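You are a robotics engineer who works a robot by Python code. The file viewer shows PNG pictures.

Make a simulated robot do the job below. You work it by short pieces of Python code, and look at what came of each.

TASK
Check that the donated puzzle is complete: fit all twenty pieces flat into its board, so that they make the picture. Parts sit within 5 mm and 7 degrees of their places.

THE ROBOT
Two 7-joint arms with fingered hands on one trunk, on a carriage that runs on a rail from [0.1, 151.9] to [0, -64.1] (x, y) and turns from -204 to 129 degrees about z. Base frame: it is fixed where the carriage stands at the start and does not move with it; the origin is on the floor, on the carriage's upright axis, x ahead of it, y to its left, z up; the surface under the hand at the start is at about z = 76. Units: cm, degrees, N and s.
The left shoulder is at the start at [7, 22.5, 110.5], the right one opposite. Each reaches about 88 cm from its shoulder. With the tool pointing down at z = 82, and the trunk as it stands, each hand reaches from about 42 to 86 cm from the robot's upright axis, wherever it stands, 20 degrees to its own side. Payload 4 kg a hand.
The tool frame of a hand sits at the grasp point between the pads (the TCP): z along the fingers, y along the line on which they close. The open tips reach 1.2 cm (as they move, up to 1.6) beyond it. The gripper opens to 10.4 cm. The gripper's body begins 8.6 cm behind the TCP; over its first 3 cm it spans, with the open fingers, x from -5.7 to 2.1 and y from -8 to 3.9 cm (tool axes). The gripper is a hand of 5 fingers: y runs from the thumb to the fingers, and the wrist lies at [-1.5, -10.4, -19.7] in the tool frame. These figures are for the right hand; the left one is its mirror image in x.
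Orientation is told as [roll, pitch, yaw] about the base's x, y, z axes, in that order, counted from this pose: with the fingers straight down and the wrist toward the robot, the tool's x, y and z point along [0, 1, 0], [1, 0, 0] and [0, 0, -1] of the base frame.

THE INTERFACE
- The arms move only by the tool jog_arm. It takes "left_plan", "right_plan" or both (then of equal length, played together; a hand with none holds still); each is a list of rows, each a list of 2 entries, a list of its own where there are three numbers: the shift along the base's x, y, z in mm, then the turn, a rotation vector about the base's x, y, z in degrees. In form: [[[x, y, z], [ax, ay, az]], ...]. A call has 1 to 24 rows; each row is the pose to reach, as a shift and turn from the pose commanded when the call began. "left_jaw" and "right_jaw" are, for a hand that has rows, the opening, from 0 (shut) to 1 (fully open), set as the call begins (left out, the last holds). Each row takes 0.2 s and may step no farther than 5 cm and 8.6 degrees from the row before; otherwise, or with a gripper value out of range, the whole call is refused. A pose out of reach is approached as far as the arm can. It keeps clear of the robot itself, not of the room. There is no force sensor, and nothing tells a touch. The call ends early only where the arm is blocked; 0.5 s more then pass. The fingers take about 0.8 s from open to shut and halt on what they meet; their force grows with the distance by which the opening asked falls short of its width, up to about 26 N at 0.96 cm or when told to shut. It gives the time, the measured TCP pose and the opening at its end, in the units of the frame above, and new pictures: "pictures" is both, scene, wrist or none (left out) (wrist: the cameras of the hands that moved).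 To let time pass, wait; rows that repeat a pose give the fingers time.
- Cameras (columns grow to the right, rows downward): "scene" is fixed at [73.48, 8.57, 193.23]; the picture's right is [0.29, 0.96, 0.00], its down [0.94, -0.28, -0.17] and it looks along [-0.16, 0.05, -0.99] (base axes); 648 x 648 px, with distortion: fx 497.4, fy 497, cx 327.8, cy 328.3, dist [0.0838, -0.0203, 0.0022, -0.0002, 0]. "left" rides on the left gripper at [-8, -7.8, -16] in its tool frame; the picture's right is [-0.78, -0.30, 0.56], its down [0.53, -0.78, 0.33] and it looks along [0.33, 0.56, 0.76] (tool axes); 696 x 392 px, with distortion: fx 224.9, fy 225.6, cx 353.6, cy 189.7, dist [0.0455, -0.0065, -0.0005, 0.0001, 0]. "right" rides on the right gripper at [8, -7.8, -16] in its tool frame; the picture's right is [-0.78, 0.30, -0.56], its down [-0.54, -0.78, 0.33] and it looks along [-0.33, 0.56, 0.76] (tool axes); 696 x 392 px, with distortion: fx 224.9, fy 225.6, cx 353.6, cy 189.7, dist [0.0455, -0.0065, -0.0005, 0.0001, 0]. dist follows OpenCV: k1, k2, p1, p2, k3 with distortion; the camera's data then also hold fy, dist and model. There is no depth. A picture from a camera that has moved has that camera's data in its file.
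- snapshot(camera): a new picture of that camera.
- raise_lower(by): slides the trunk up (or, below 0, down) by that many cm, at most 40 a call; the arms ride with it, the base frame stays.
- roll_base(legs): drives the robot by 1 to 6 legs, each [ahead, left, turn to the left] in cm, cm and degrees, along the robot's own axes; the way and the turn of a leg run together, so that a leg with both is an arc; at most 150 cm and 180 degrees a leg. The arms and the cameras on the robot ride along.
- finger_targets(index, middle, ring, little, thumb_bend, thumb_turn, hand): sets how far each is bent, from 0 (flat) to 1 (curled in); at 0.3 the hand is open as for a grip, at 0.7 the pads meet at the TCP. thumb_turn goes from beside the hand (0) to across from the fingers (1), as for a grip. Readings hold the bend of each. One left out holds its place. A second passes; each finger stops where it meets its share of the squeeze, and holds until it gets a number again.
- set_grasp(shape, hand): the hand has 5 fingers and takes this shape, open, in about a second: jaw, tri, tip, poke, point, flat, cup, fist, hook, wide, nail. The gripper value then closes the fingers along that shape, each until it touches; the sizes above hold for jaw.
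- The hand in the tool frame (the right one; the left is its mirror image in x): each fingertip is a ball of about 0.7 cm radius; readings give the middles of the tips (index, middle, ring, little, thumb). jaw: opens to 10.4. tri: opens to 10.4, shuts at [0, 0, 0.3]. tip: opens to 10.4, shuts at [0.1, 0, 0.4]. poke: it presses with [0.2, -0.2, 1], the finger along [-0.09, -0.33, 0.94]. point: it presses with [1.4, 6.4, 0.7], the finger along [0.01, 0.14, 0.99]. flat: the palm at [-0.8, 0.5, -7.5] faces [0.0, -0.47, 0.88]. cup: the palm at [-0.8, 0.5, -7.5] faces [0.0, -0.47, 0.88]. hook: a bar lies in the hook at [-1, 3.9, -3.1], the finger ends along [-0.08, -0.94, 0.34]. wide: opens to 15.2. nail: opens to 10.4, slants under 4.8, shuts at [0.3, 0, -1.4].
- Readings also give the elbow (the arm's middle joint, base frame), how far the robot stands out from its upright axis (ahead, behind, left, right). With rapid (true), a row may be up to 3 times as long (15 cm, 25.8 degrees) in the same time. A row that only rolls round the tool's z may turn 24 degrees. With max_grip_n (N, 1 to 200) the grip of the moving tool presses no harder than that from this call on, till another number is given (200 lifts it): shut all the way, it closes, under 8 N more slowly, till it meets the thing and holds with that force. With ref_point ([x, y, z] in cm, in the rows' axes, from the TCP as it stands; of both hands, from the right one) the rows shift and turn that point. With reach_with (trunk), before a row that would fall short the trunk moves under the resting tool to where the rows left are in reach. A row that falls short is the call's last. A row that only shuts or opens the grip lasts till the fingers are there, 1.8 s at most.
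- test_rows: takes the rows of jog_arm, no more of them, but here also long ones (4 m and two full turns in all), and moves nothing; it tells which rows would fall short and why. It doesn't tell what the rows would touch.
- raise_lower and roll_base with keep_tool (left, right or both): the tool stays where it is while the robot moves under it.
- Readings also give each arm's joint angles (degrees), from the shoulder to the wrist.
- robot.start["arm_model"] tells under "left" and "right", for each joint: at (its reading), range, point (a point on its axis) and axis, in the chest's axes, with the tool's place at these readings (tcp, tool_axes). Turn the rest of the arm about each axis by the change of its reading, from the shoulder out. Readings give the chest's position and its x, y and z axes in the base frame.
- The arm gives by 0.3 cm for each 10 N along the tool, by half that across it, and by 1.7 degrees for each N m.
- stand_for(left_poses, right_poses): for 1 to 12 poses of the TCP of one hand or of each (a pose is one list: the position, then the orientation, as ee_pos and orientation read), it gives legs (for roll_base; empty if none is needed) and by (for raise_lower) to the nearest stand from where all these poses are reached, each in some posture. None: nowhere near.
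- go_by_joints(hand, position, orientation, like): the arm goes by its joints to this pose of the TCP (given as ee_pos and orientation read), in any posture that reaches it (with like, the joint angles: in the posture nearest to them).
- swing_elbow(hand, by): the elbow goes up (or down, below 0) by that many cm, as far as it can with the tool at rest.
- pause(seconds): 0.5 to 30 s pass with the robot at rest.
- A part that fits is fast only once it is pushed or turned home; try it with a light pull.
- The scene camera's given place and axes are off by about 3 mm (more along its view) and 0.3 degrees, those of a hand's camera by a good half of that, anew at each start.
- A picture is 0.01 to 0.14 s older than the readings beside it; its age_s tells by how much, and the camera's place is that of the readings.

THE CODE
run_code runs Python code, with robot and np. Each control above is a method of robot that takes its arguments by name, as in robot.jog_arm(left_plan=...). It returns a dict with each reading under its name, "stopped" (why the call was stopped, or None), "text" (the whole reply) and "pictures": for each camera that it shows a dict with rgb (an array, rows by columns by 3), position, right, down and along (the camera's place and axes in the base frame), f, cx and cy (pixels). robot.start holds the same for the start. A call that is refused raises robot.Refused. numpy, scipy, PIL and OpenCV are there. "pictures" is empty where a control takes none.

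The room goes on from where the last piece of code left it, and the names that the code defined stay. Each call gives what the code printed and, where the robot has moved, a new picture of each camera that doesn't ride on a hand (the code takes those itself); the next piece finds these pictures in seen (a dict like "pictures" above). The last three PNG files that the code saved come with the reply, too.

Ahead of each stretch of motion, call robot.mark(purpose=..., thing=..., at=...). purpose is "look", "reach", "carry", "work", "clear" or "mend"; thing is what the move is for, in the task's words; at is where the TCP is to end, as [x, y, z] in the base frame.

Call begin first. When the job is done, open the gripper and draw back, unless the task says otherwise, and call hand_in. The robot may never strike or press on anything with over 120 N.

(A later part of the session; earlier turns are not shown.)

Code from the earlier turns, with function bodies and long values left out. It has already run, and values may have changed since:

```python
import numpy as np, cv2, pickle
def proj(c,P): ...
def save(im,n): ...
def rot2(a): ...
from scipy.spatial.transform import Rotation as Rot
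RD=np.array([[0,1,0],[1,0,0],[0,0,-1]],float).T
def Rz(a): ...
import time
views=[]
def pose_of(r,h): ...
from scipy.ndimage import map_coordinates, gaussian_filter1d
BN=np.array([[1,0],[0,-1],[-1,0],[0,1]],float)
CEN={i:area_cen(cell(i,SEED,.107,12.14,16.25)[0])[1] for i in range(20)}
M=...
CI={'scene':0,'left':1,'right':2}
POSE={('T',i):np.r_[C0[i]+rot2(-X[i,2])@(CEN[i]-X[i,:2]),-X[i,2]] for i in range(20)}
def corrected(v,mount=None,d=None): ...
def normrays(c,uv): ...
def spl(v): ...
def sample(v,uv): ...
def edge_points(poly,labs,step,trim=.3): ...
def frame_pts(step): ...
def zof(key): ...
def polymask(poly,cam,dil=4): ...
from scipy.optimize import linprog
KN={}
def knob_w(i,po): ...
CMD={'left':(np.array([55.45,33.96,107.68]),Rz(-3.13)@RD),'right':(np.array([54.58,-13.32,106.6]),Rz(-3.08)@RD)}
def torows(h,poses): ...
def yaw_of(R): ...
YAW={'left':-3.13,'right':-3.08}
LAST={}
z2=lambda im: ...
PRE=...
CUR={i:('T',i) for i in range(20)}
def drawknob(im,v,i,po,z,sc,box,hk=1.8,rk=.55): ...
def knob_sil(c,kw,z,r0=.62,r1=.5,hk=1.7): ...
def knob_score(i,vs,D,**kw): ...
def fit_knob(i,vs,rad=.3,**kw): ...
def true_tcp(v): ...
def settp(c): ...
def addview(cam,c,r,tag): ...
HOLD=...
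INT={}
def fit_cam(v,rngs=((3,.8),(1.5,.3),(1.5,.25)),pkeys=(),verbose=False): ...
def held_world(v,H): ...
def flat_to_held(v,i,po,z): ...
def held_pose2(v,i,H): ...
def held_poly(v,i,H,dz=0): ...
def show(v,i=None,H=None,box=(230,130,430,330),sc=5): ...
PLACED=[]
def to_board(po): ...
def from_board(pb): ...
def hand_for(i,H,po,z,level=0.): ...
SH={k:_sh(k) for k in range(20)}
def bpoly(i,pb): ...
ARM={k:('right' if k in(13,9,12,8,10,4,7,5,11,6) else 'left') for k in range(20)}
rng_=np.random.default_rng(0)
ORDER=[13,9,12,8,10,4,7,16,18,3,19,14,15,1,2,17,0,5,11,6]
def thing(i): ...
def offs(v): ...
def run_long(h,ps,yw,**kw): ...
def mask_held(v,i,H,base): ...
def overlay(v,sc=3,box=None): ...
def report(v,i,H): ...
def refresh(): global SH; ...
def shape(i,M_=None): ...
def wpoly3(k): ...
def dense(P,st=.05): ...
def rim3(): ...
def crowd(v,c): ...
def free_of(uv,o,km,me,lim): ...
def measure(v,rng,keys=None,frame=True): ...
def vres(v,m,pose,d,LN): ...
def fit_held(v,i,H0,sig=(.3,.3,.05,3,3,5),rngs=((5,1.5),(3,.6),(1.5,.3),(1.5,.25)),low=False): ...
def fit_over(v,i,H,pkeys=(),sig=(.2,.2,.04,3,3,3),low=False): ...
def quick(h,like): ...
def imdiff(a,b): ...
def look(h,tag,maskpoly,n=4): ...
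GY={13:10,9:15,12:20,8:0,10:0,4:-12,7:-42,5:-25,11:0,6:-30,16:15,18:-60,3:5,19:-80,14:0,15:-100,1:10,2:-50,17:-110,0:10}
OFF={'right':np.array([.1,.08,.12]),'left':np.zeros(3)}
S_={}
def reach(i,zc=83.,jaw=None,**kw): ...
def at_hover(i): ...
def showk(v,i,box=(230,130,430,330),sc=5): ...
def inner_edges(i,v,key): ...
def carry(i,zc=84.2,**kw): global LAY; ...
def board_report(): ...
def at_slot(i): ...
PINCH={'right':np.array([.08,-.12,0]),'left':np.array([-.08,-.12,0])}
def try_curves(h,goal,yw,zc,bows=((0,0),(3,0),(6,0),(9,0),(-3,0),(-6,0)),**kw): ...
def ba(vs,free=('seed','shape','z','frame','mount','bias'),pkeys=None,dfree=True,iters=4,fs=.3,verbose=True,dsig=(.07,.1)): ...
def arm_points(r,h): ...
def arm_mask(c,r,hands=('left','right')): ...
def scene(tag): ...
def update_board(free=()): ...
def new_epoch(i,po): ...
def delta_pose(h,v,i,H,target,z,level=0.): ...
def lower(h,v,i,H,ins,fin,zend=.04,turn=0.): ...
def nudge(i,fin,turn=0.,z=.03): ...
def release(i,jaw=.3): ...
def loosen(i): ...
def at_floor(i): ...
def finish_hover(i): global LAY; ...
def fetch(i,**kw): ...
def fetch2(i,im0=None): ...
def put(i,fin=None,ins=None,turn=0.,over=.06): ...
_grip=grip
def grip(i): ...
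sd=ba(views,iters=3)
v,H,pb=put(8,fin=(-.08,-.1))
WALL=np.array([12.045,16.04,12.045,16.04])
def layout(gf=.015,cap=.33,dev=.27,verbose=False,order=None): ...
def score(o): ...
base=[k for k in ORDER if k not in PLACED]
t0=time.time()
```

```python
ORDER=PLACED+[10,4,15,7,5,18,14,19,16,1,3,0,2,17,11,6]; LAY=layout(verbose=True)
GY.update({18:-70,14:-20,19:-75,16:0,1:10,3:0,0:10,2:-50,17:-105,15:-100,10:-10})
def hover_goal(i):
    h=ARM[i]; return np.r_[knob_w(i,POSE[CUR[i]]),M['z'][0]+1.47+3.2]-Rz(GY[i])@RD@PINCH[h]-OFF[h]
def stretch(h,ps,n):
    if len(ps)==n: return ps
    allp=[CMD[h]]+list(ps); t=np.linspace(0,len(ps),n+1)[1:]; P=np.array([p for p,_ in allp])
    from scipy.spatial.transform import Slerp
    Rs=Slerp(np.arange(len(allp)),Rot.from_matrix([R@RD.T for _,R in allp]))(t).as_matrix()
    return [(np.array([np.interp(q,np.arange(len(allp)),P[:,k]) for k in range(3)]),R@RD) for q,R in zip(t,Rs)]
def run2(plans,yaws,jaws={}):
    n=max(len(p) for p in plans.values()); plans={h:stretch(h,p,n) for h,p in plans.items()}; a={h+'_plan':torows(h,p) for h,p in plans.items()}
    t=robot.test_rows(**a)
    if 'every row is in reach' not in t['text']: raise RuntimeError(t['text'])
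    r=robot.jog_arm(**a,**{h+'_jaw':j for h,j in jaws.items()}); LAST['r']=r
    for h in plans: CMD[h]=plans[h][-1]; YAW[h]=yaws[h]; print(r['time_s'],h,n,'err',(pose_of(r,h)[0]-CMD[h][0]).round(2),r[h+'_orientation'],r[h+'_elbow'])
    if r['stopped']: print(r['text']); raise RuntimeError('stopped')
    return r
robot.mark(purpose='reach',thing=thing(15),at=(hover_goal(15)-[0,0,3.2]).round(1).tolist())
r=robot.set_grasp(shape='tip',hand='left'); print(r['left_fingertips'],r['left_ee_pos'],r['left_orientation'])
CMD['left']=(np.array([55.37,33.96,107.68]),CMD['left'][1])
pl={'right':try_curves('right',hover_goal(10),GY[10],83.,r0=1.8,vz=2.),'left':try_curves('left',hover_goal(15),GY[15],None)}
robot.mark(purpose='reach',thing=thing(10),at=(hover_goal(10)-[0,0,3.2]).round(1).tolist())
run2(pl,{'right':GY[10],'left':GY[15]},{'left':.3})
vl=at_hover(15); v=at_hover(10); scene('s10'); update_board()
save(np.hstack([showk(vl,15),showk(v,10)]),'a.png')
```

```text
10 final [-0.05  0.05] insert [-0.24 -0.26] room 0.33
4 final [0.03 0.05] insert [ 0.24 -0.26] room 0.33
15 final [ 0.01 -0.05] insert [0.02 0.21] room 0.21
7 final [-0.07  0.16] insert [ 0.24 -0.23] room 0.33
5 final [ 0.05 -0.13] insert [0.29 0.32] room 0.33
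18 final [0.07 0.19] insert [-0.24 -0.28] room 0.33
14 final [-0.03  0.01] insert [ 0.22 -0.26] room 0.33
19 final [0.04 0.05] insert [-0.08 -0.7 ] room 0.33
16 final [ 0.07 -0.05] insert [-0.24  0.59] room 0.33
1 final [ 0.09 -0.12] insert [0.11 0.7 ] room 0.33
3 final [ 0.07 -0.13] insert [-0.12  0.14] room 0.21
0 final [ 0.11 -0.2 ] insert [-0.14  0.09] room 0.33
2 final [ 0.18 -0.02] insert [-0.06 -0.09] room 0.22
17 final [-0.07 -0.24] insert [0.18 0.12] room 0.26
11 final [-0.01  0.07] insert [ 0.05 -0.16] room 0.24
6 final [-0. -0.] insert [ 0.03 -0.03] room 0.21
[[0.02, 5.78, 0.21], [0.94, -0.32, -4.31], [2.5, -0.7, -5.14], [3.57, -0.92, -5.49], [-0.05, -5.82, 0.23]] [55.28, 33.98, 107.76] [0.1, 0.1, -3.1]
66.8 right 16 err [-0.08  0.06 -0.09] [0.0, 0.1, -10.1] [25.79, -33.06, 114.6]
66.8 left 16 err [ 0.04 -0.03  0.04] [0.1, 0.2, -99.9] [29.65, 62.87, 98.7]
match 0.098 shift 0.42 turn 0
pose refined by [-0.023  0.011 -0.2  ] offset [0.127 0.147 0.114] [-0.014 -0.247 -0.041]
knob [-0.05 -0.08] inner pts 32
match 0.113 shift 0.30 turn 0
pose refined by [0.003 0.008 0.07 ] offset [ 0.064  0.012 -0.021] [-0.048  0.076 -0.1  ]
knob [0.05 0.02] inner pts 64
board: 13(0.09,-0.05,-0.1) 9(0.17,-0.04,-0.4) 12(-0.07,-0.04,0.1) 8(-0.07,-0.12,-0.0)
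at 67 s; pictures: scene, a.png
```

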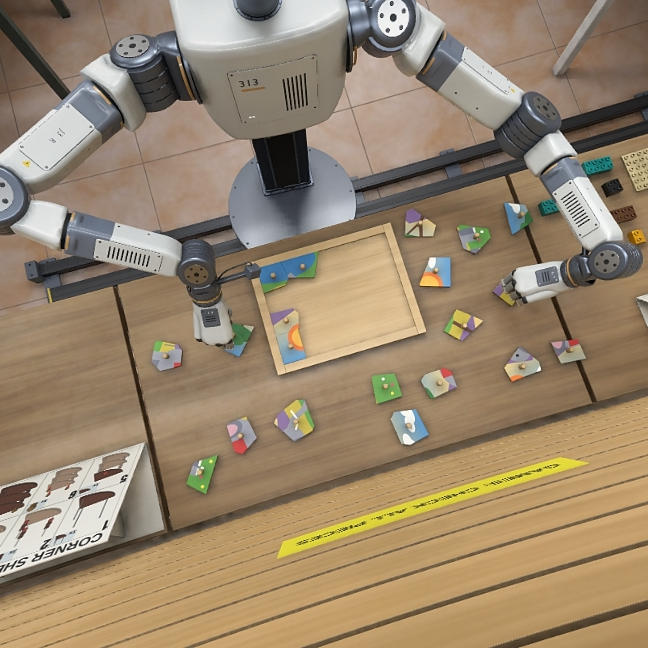

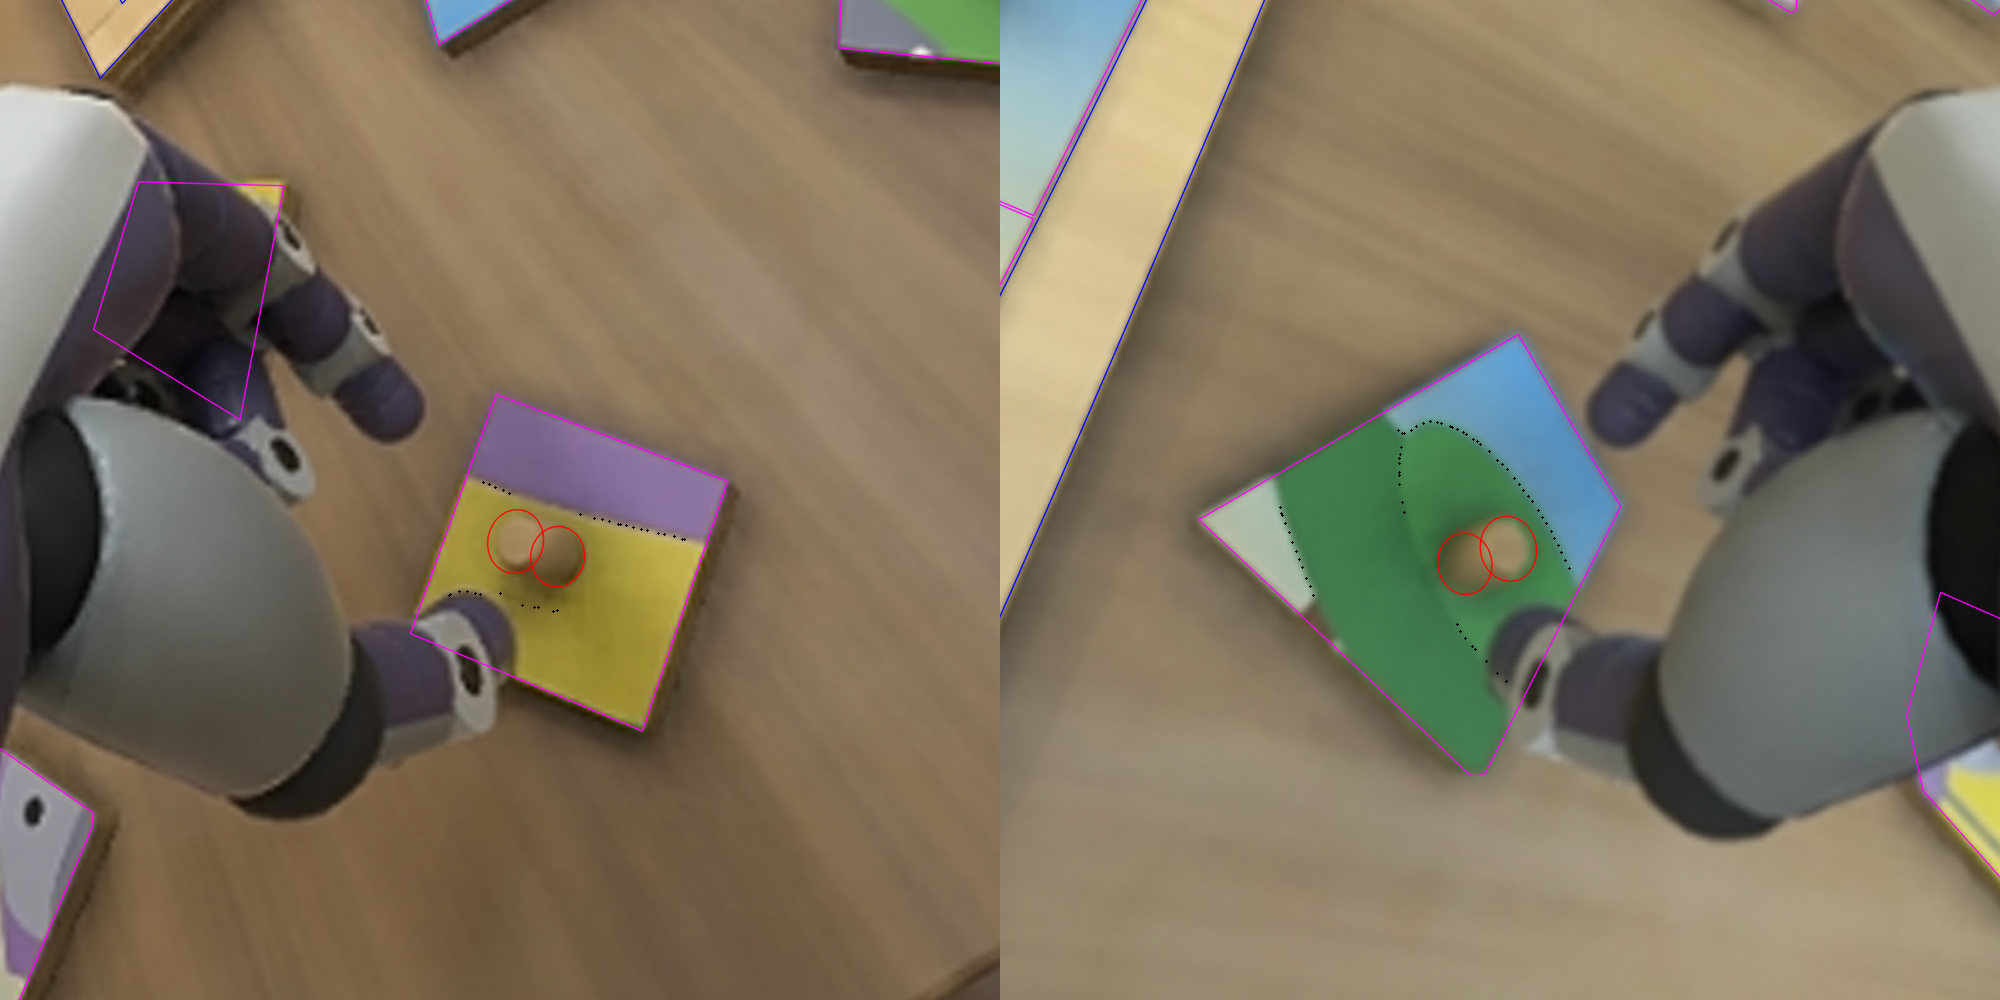

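```python
def polymask(poly,cam,dil=4):
    p=np.array(poly,float)
    if cam=='left': p[:,0]=2*353.6-p[:,0]; p+=[1.5,-2.5]
    m=np.zeros((392,696),np.uint8); cv2.fillPoly(m,[np.round(p).astype(np.int32)],1); return cv2.dilate(m,np.ones((2*dil+1,)*2,np.uint8))
vl['mask']=polymask(PRE,'left',4)
fetch2(10,showk(v,10,(250,150,410,310),4))
```

```text
t 67.9 right rows 4 at [50.16 -7.82 78.44] [0.0, 0.0, -10.2] err [ 0.06 -0.04 -0.  ] [ 0.   0.  -0.2] w 3.18 tips [0.01, 2.37, 0.4] [-0.05, -2.29, 0.3] chest z 109.63
knob in tool [ 0.03 -0.21  1.57]
t 69.8 right rows 1 at [50.16 -7.84 78.43] [0.2, 0.0, -10.4] err [ 0.06 -0.06 -0.01] [ 0.2 -0.  -0.4] w 0.89 tips [0.13, 1.0, 0.35] [-0.06, -1.2, 0.31] chest z 109.63
held: change [-0.01  0.14 -0.01  0.48 -1.61 -3.25] sd [0.01 0.02 0.03 0.29 0.6  0.17] n 126 mad 0.12 in tool [ 0.03 -0.01  1.56] tilt [0.7 1.5] z 76.96
plan (array([-0.057,  0.05 ]), array([-0.242, -0.265]), np.float64(0.33)) least room later 0.20
t 73.6 right rows 17 at [55.99 30.27 80.81] [-0.1, 0.2, 27.2] err [0.17 0.11 0.02] [-0.2  0.1 -0.3] w 0.84 tips [0.13, 1.0, 0.35] [-0.06, -1.2, 0.31] chest z 109.21
held: change [ 0.01  0.03  0.01  0.82 -0.25 -0.34] sd [0.01 0.02 0.04 0.31 0.57 0.17] n 128 mad 0.16 in tool [0.03 0.02 1.57] tilt [0.3 2.5] z 79.43
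cam sd [0.009 0.005 0.013 0.033 0.039 0.021] offset [0.202 0.091 0.197] [-0.334  0.099 -0.206]
piece 10 rel nominal [-0.105 -0.173] turn 0.15 above floor 1.47
board: 13(0.09,-0.05,-0.1) 9(0.16,-0.04,-0.3) 12(-0.07,-0.02,0.1) 8(-0.08,-0.11,-0.0)
held: change [-0.    0.    0.   -0.02 -0.01 -0.  ] sd [0.01 0.01 0.03 0.28 0.54 0.17] n 128 mad 0.16 in tool [0.03 0.02 1.57] tilt [0.2 2.5] z 79.42
piece 10 rel nominal [-0.104 -0.172] turn 0.15 above floor 1.46
plan: final [-0.06  0.05] insert [-0.24 -0.26] room 0.33 | later {15: 0.22, 3: 0.2, 2: 0.21, 17: 0.26, 11: 0.22, 6: 0.2}
at 74 s; pictures: scene, a.png
```

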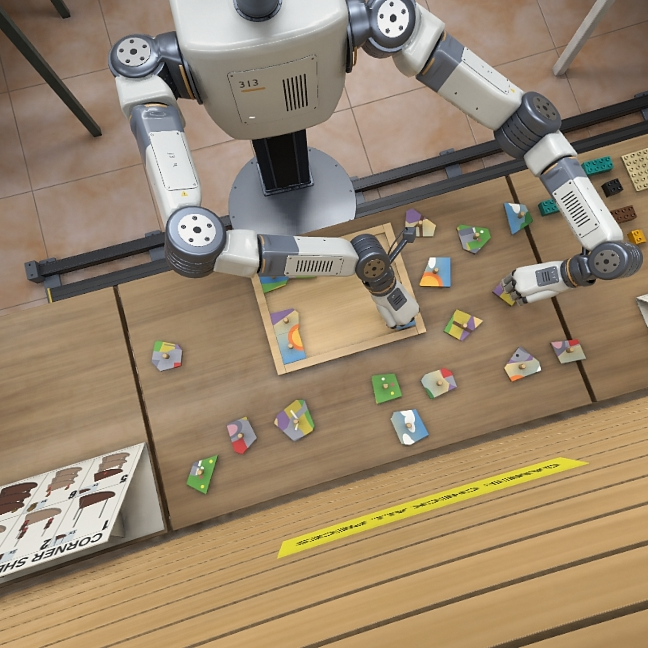

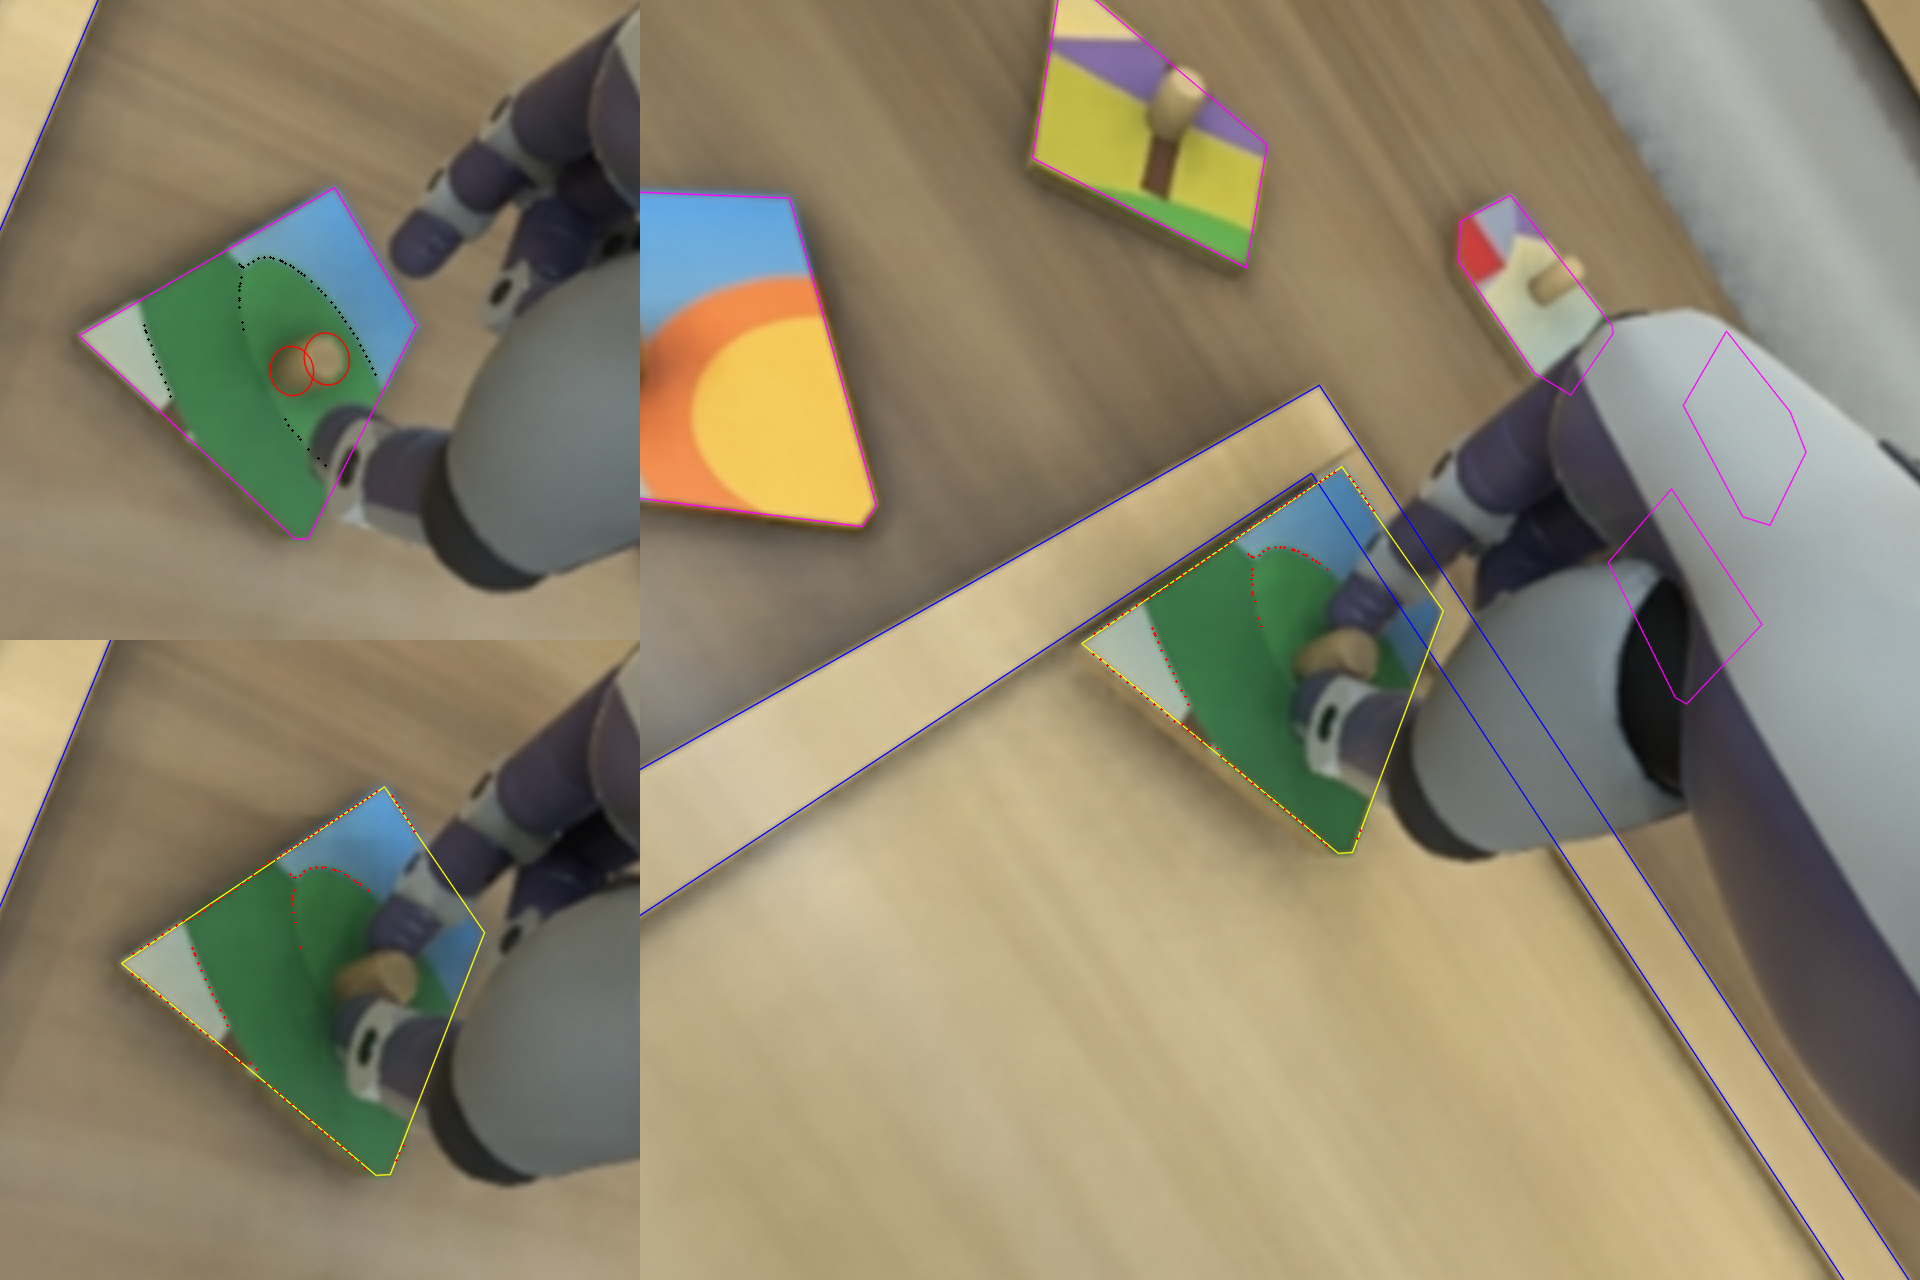

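```python
def settle(i,fin=None,ins=None,tol=.11,**kw):
    v,H,pb=put(i,fin,ins,**kw); _,z=held_pose2(v,i,H); e=pb[:2]-CEN[i]-S_['fin']; tl=np.degrees(np.linalg.norm(held_world(v,H)[1][:2,2]))
    im=show(v,i,H); save(im,'b.png')
    if np.linalg.norm(e)>tol or abs(np.degrees(pb[2]))>1.1 or z-M['z'][2]>.2 or tl>3: raise RuntimeError('check before letting go: %s tilt %.1f'%(e,tl))
    release(i)
settle(10,(.06,.06)); fetch(4)
```

```text
t 75.3 right rows 7 at [56.09 30.48 79.41] [1.5, -1.2, 27.2] err [0.07 0.09 0.04] [ 0.1 -0.2 -0.2] w 0.84 tips [0.13, 1.0, 0.35] [-0.06, -1.2, 0.31] chest z 109.21
held: change [-0.06 -0.02  0.01  0.   -0.15 -0.12] sd [0.02 0.02 0.04 0.49 0.93 0.37] n 77 mad 0.10 in tool [-0.03 -0.    1.58] tilt [-0.5  0.8] z 77.92
piece 10 rel nominal [0.084 0.04 ] turn 0.23 above floor -0.03
  if it kept its pose in the hand: piece 10 rel nominal [0.078 0.1  ] turn 0.11 above floor -0.02
  offset [0.166 0.086 0.135] [-0.278 -0.428 -0.095] cam sd [0.008 0.005 0.012]
board: 13(0.09,-0.05,-0.1) 9(0.16,-0.04,-0.3) 12(-0.07,-0.02,0.1) 8(-0.08,-0.11,-0.0)
t 76.8 right rows 1 at [56.05 30.59 79.22] [1.5, -1.2, 27.2] err [ 0.03  0.2  -0.15] [ 0.1 -0.2 -0.2] w 3.21 tips [-0.09, 2.38, 0.45] [-0.04, -2.47, 0.29] chest z 109.21
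board: 13(0.09,-0.05,-0.1) 9(0.16,-0.04,-0.3) 12(-0.07,-0.02,0.1) 8(-0.08,-0.11,-0.0) 10(0.05,0.03,0.4)
t 79.2 right rows 10 at [71.5  22.57 81.6 ] [0.3, 0.4, -11.8] err [ 0.07 -0.05  0.  ] [0.4 0.3 0.2] w 3.21 tips [-0.09, 2.38, 0.45] [-0.04, -2.47, 0.29] chest z 109.28
match 0.137 shift 0.00 turn -4
pose refined by [0.008 0.01  0.046] offset [ 0.14  -0.054  0.002] [0.273 0.215 0.294]
knob [-0.05  0.02] inner pts 45
board: 13(0.08,-0.05,-0.2) 9(0.17,-0.04,-0.3) 12(-0.07,-0.02,0.1) 8(-0.08,-0.11,-0.0) 10(0.05,0.03,0.4)
t 80.3 right rows 4 at [71.37 22.86 78.35] [0.2, 0.3, -11.8] err [-0.04  0.11 -0.09] [0.3 0.3 0.2] w 3.21 tips [-0.09, 2.38, 0.45] [-0.04, -2.47, 0.29] chest z 109.28
knob in tool [-0.01 -0.06  1.48]
t 82.2 right rows 1 at [71.38 22.82 78.35] [0.3, 0.2, -11.8] err [-0.03  0.07 -0.09] [0.3 0.1 0.2] w 0.79 tips [0.04, 0.82, 0.38] [0.03, -1.33, 0.25] chest z 109.28
held: change [ 0.01 -0.03 -0.01  0.22 -0.17 -0.33] sd [0.01 0.01 0.03 0.51 0.69 0.26] n 109 mad 0.10 in tool [ 0.   -0.18  1.48] tilt [0.2 0.1] z 76.95
plan (array([-0.073,  0.05 ]), array([ 0.242, -0.265]), np.float64(0.33)) least room later 0.18
t 86.5 right rows 19 at [39.42 30.49 80.65] [0.0, -0.1, 76.7] err [-0.02 -0.07 -0.07] [ 0.1 -0.  -0.1] w 0.65 tips [0.08, 0.98, 0.38] [0.07, -1.21, 0.31] chest z 109.09
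held: change [ 0.26  0.    0.01  3.87 -1.97  2.97] sd [0.02 0.02 0.04 0.5  0.95 0.31] n 88 mad 0.14 in tool [ 0.27 -0.17  1.48] tilt [-1.3  4.3] z 79.33
cam sd [0.008 0.02  0.024 0.034 0.031 0.02 ] offset [ 0.093 -0.08   0.096] [ 0.066 -0.038 -0.155]
piece 4 rel nominal [ 0.003 -0.242] turn -3.11 above floor 1.38
board: 13(0.08,-0.05,-0.2) 9(0.17,-0.04,-0.3) 12(-0.07,-0.02,0.1) 8(-0.08,-0.11,-0.0) 10(0.05,0.03,0.4)
held: change [ 0.   -0.   -0.    0.1  -0.04  0.07] sd [0.02 0.01 0.03 0.43 0.82 0.28] n 88 mad 0.15 in tool [ 0.27 -0.17  1.48] tilt [-1.3  4.4] z 79.33
piece 4 rel nominal [ 0.003 -0.242] turn -3.18 above floor 1.38
plan: final [-0.07  0.05] insert [ 0.24 -0.26] room 0.33 | later {15: 0.22, 3: 0.18, 2: 0.19, 17: 0.25, 11: 0.23, 6: 0.18}
at 87 s; pictures: scene, b.png, a.png
```

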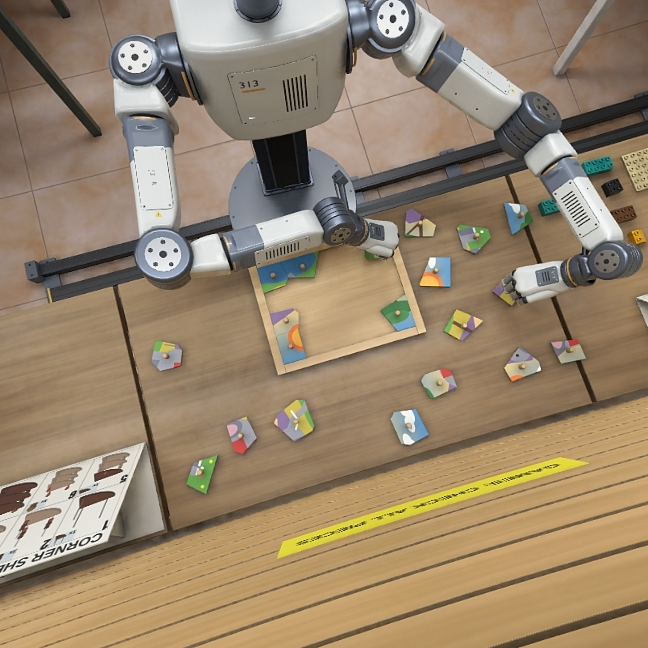

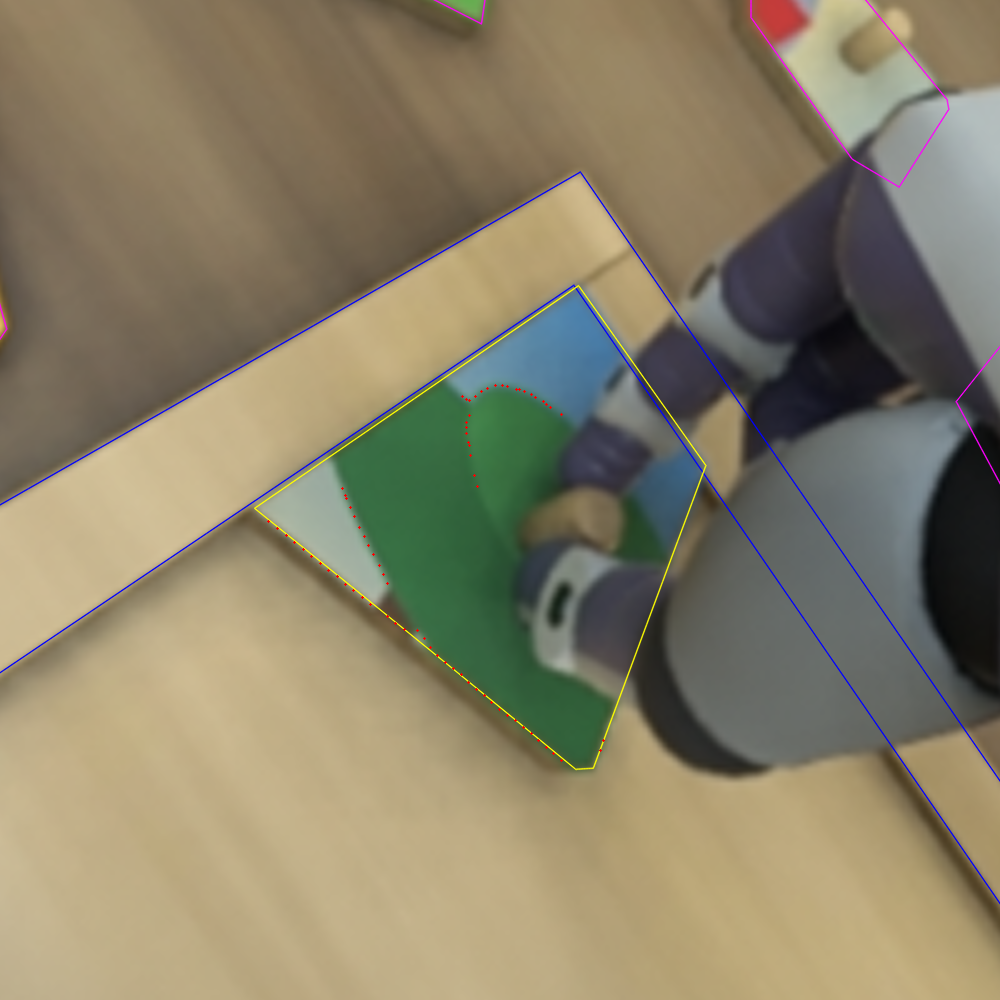

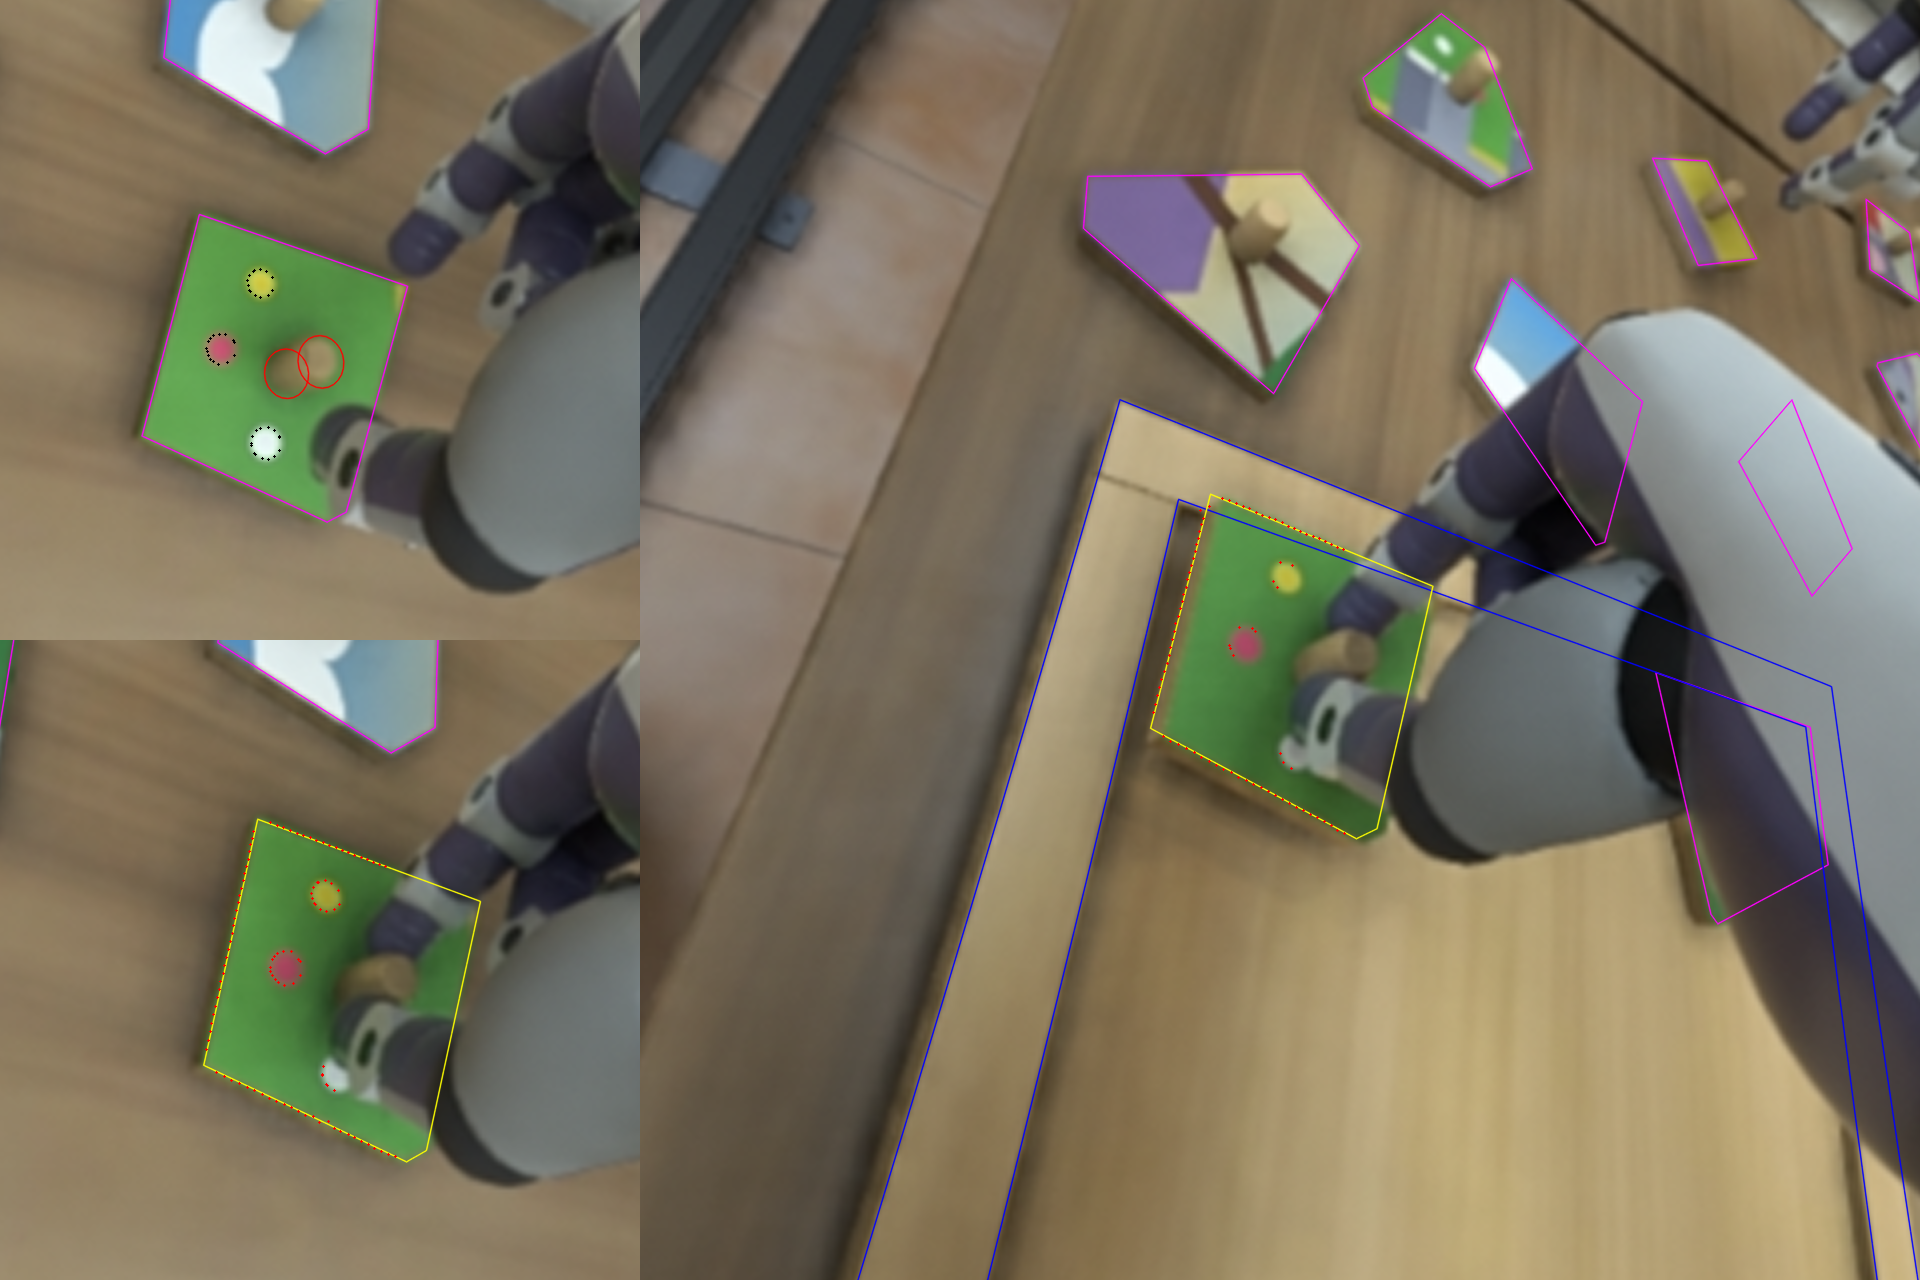

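```python
def find_edges(v,c,Pw,Nw,rng,minc=7,outline=None):
    uv=proj(c,Pw); Tw=np.cross([0,0,1.],Nw); t=proj(c,Pw+.01*Tw)-uv; t/=np.linalg.norm(t,axis=1)[:,None]+1e-12
    dn=(proj(c,Pw+.01*Nw)-uv)/.01; n=np.c_[-t[:,1],t[:,0]]; k=(n*dn).sum(1); n*=np.sign(k)[:,None]; k=np.abs(k)
    H,W=v['rgb'].shape[:2]; ok=(uv[:,0]>5)&(uv[:,0]<W-6)&(uv[:,1]>5)&(uv[:,1]<H-6)
    if v.get('mask') is not None:
        q=np.clip(np.round(uv).astype(int),0,[W-1,H-1]); ok&=v['mask'][q[:,1],q[:,0]]==0
    idx=np.where(ok)[0]
    if not len(idx): return idx,np.zeros((0,2)),np.zeros(0),np.zeros(0)
    uv,n,k,t=uv[idx],n[idx],k[idx],t[idx]
    s=np.arange(-rng-6.5,rng+3.01,.25); pp=uv[:,None]+n[:,None]*s[None,:,None]
    pr=(sample(v,pp)*2+sample(v,pp+t[:,None]*.7)+sample(v,pp-t[:,None]*.7))/4
    g=gaussian_filter1d(pr,1.6,axis=1,order=1)*4
    away=np.roll(pr,-3,1)-np.roll(pr,10,1); away/=np.linalg.norm(away,axis=2)[...,None]+1e-6
    gm=np.linalg.norm(g,axis=2); ga=(g*away).sum(2)
    pk=(gm>=np.roll(gm,1,1))&(gm>np.roll(gm,-1,1))&(np.abs(s)<=rng)[None]&(ga>.5*gm)
    if outline is not None and v['cam']!='scene':
        ins=np.linalg.norm(np.roll(pr,9,1)-np.roll(pr,22,1),axis=2); step=np.linalg.norm(np.roll(pr,-6,1)-np.roll(pr,9,1),axis=2)
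        ol=np.broadcast_to(outline,(len(Pw),))[idx]; pk&=~(ol[:,None]&(ins>6+.3*step))
    scv=np.where(pk,gm*np.exp(-.5*(s/(rng*.8))**2)[None],0); j=scv.argmax(1); a=np.arange(len(j)); j=np.clip(j,1,len(s)-2)
    y0,y1,y2=gm[a,j-1],gm[a,j],gm[a,j+1]; off=s[j]+.25*np.clip(.5*(y0-y2)/(y0-2*y1+y2-1e-9),-1,1)
    good=(scv.max(1)>0)&(y1>minc)
    return idx[good],(uv+n*off[:,None])[good],k[good],y1[good]
def fit_held(v,i,H0,sig=(.3,.3,.05,3,3,5),rngs=None,low=False):
    c=corrected(v); Rc=np.array([c['right'],c['down'],c['along']]); P,N,Lb=edge_points(*shape(i),.17); no=len(P)
    if i in INT: P=np.vstack([P,INT[i][0]]); N=np.vstack([N,INT[i][1]])
    P=np.c_[P-KN[i],np.zeros(len(P))]; N=np.c_[N,np.zeros(len(N))]; bi=M['bias'][CI[v['cam']]]
    mk=lambda x:(H0[0]+x[:3],Rot.from_rotvec(np.radians(x[3:])).as_matrix()@H0[1]); o,km=crowd(v,c); km*=0; best=None
    tail=((1.5,.3),(1.5,.25))
    for rg in ([rngs] if rngs else [((5,1.5),(3,.6))+tail,((3,1.),(2,.5))+tail,((2,.6),)+tail]):
        x=np.zeros(6); fail=False
        for rng,fs in rg:
            t,R=held_world(v,mk(x)); Pw=P@R.T+t; Nw=N@R.T; ok=np.arange(len(P))
            if low: ok=np.where(free_of(proj(c,Pw),o,km,None,3.5)|(ok>=no))[0]
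            if len(ok)<5: fail=True; break
            idx,uv,k,con=find_edges(v,c,Pw[ok],Nw[ok],rng,outline=ok<no); idx=ok[idx]
            if len(idx)<5: fail=True; break
            dr=normrays(v,uv)@Rc
            sv=np.clip(((c['position']-Pw[idx])*Nw[idx]).sum(1)/(c['position'][2]-t[2])*k*.7,0,1); b=np.where(idx<no,bi[0]*(1-sv)+bi[1]*sv,0)
            def f(x):
                t,R=held_world(v,mk(x)); o=(c['position']-t)@R; d=dr@R; q=o-d*(o[2]/d[:,2:])
                return (((q-P[idx])*N[idx]).sum(1)*k-b)*np.minimum(1,con/25)
            for it in range(4):
                r=f(x); J=np.stack([(f(x+1e-4*e)-r)/1e-4 for e in np.eye(6)],1); w=1/(1+(r/fs)**2)/.45**2; pw=1/np.array(sig)**2
                Hs=J.T@(J*w[:,None])+np.diag(pw); x-=np.linalg.solve(Hs,J.T@(w*r)+pw*x)
        if fail: continue
        sc=(np.exp(-(r/.4)**2)*np.where(idx<no,1,1.5)).sum()
        if best is None or sc>best[0]: best=(sc,x.copy(),Hs,r,uv,(idx>=no).sum())
    if best is None: print('held: nothing to measure'); return H0
    sc,x,Hs,r,uv,ni=best; v['heldpts']=uv; H=mk(x); t,R=held_world(v,H)
    print('held: change',x.round(2),'sd',np.sqrt(np.diag(np.linalg.inv(Hs))).round(2),'n',len(r),'inner',ni,'mad %.2f'%(1.48*np.median(np.abs(r))),'in tool',H[0].round(2),'tilt',np.degrees(R[:2,2]).round(1))
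    return H
def measure(v,rng,keys=None,frame=True):
    c=corrected(v); spl(v); out=[]; step=.3 if v['cam']=='scene' else .2; o,km=crowd(v,c); lim=3.5 if v['cam']!='scene' else 2.5
    items=[(k,)+edge_points(*SH[k[1]],step)+(POSE[k],zof(k)) for k in (v['keys'] if keys is None else keys)]
    items+=[(k,*INT[k[1]],None,POSE[k],zof(k)) for k in (v['keys'] if keys is None else keys) if k[0]=='B' and len(INT.get(k[1],[[]])[0])]
    if frame: items.append(('F',*frame_pts(.4),M['frame'][:3],M['z'][1]))
    for k,P,N,Lb,po,z in items:
        Rr=rot2(po[2]); Pw=np.c_[P@Rr.T+po[:2],np.full(len(P),z)]; Nw=np.c_[N@Rr.T,np.zeros(len(P))]
        u=proj(c,Pw)
        if (u[:,0]<0).all(): continue
        ok=np.where(free_of(u,o,km,k,lim if (Lb is not None and k[0] in'BF') else 0))[0]
        if len(ok)<4: continue
        idx,uv,kk,con=find_edges(v,c,Pw[ok],Nw[ok],rng,outline=None if Lb is None else True); idx=ok[idx]
        if len(idx)<4: continue
        side=((c['position']-Pw[idx])*Nw[idx]).sum(1)/(c['position'][2]-z)
        e=dict(key=k,ray=normrays(v,uv),uv=uv,k=kk,con=con,side=side)
        if Lb is None: e.update(P=P[idx],N=N[idx])
        else: e['lab']=Lb[idx]
        out.append(e)
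    v['meas']=out
def other_mask(v):
    o='left' if v['cam']=='right' else 'right'; return arm_mask(v,v['reading'],(o,))
vg=[w for w in views if w['tag']=='grip4'][0]; v=S_['v']
m_=vg['mask']; vg['mask']=polymask(HOLD,'right',3); H0=flat_to_held(vg,4,POSE['T',4],M['z'][0]); Hg=fit_held(vg,4,H0,(.3,.3,.03,1.5,1.5,5)); vg['mask']=m_
H,sd=fit_over(v,4,Hg); S_['H']=H; v,H=finish_hover(4); save(show(v,4,H),'a.png')
```

```text
held: change [-0.01 -0.1  -0.01  0.18 -0.15 -0.31] sd [0.01 0.01 0.03 0.51 0.69 0.26] n 109 inner 35 mad 0.11 in tool [ 0.   -0.18  1.48] tilt [0.2 0.1]
held: change [0.01 0.01 0.02 3.33 0.28 2.22] sd [0.02 0.02 0.04 0.47 0.88 0.33] n 108 inner 34 mad 0.17 in tool [ 0.01 -0.17  1.49] tilt [0.7 3.2]
board: 13(0.08,-0.05,-0.2) 9(0.17,-0.04,-0.3) 12(-0.07,-0.02,0.1) 8(-0.08,-0.11,-0.0) 10(0.05,0.04,0.4)
held: change [-0.    0.    0.01  0.03  0.07  0.02] sd [0.02 0.01 0.03 0.42 0.78 0.3 ] n 108 inner 34 mad 0.16 in tool [ 0.01 -0.17  1.5 ] tilt [0.8 3.2]
piece 4 rel nominal [ 0.244 -0.299] turn -2.39 above floor 1.36
plan: final [-0.07  0.05] insert [ 0.24 -0.26] room 0.33 | later {15: 0.22, 3: 0.18, 2: 0.19, 17: 0.25, 11: 0.23, 6: 0.18}
at 87 s; pictures: a.png
```

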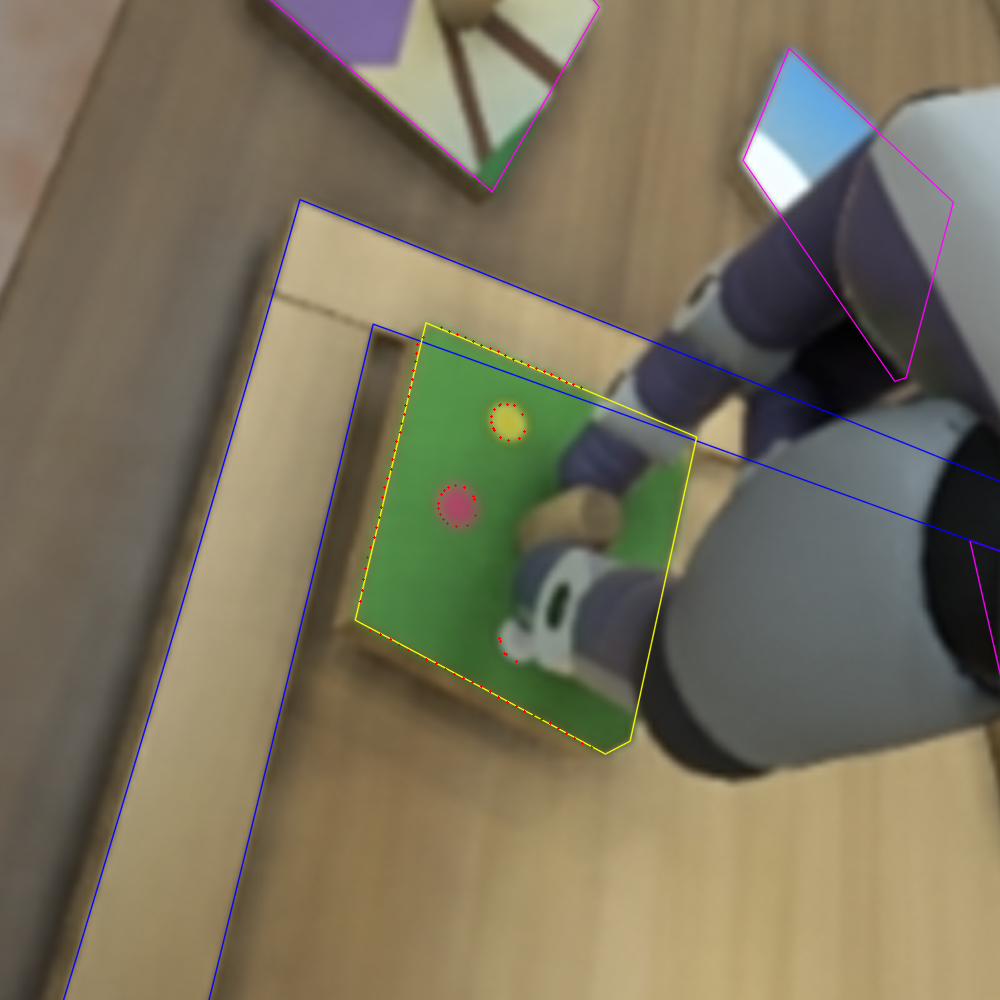

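```python
settle(4,(-.07,.06)); v7=reach(7); scene('s7'); update_board()
v=at_hover(15); save(np.hstack([showk(v7,7),showk(v,15)]),'a.png')
```

```text
t 88.1 right rows 7 at [39.3  30.9  79.44] [-0.2, -2.1, 79.1] err [ 0.21 -0.02  0.03] [-0.3 -0.1 -0.1] w 0.64 tips [0.06, 0.94, 0.42] [-0.08, -1.22, 0.25] chest z 109.05
held: change [-0.06 -0.1   0.01 -0.7  -0.75  0.11] sd [0.02 0.02 0.04 0.62 0.79 0.3 ] n 85 inner 35 mad 0.09 in tool [-0.05 -0.27  1.51] tilt [-0.8  0.8]
piece 4 rel nominal [ 0.109 -0.015] turn -0.03 above floor 0.05
  if it kept its pose in the hand: piece 4 rel nominal [0.067 0.095] turn 0.12 above floor 0.07
  offset [ 0.269 -0.08   0.117] [-0.238 -0.189 -0.027] cam sd [0.01  0.026 0.029]
board: 13(0.08,-0.05,-0.2) 9(0.17,-0.04,-0.3) 12(-0.07,-0.02,0.1) 8(-0.08,-0.11,-0.0) 10(0.05,0.04,0.4)
Traceback (most recent call last):
  File "code50", line 2, in <module>
    settle(4,(-.07,.06)); v7=reach(7); scene('s7'); update_board()
    ~~~~~~^^^^^^^^^^^^^^
  File "code48", line 5, in settle
    if np.linalg.norm(e)>tol or abs(np.degrees(pb[2]))>1.1 or z-M['z'][2]>.2 or tl>3: raise RuntimeError('check before letting go: %s tilt %.1f'%(e,tl))
                                                                                      ^^^^^^^^^^^^^^^^^^^^^^^^^^^^^^^^^^^^^^^^^^^^^^^^^^^^^^^^^^^^^^^^^^
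RuntimeError: check before letting go: [ 0.179 -0.075] tilt 1.1
at 88 s; pictures: scene, b.png
```

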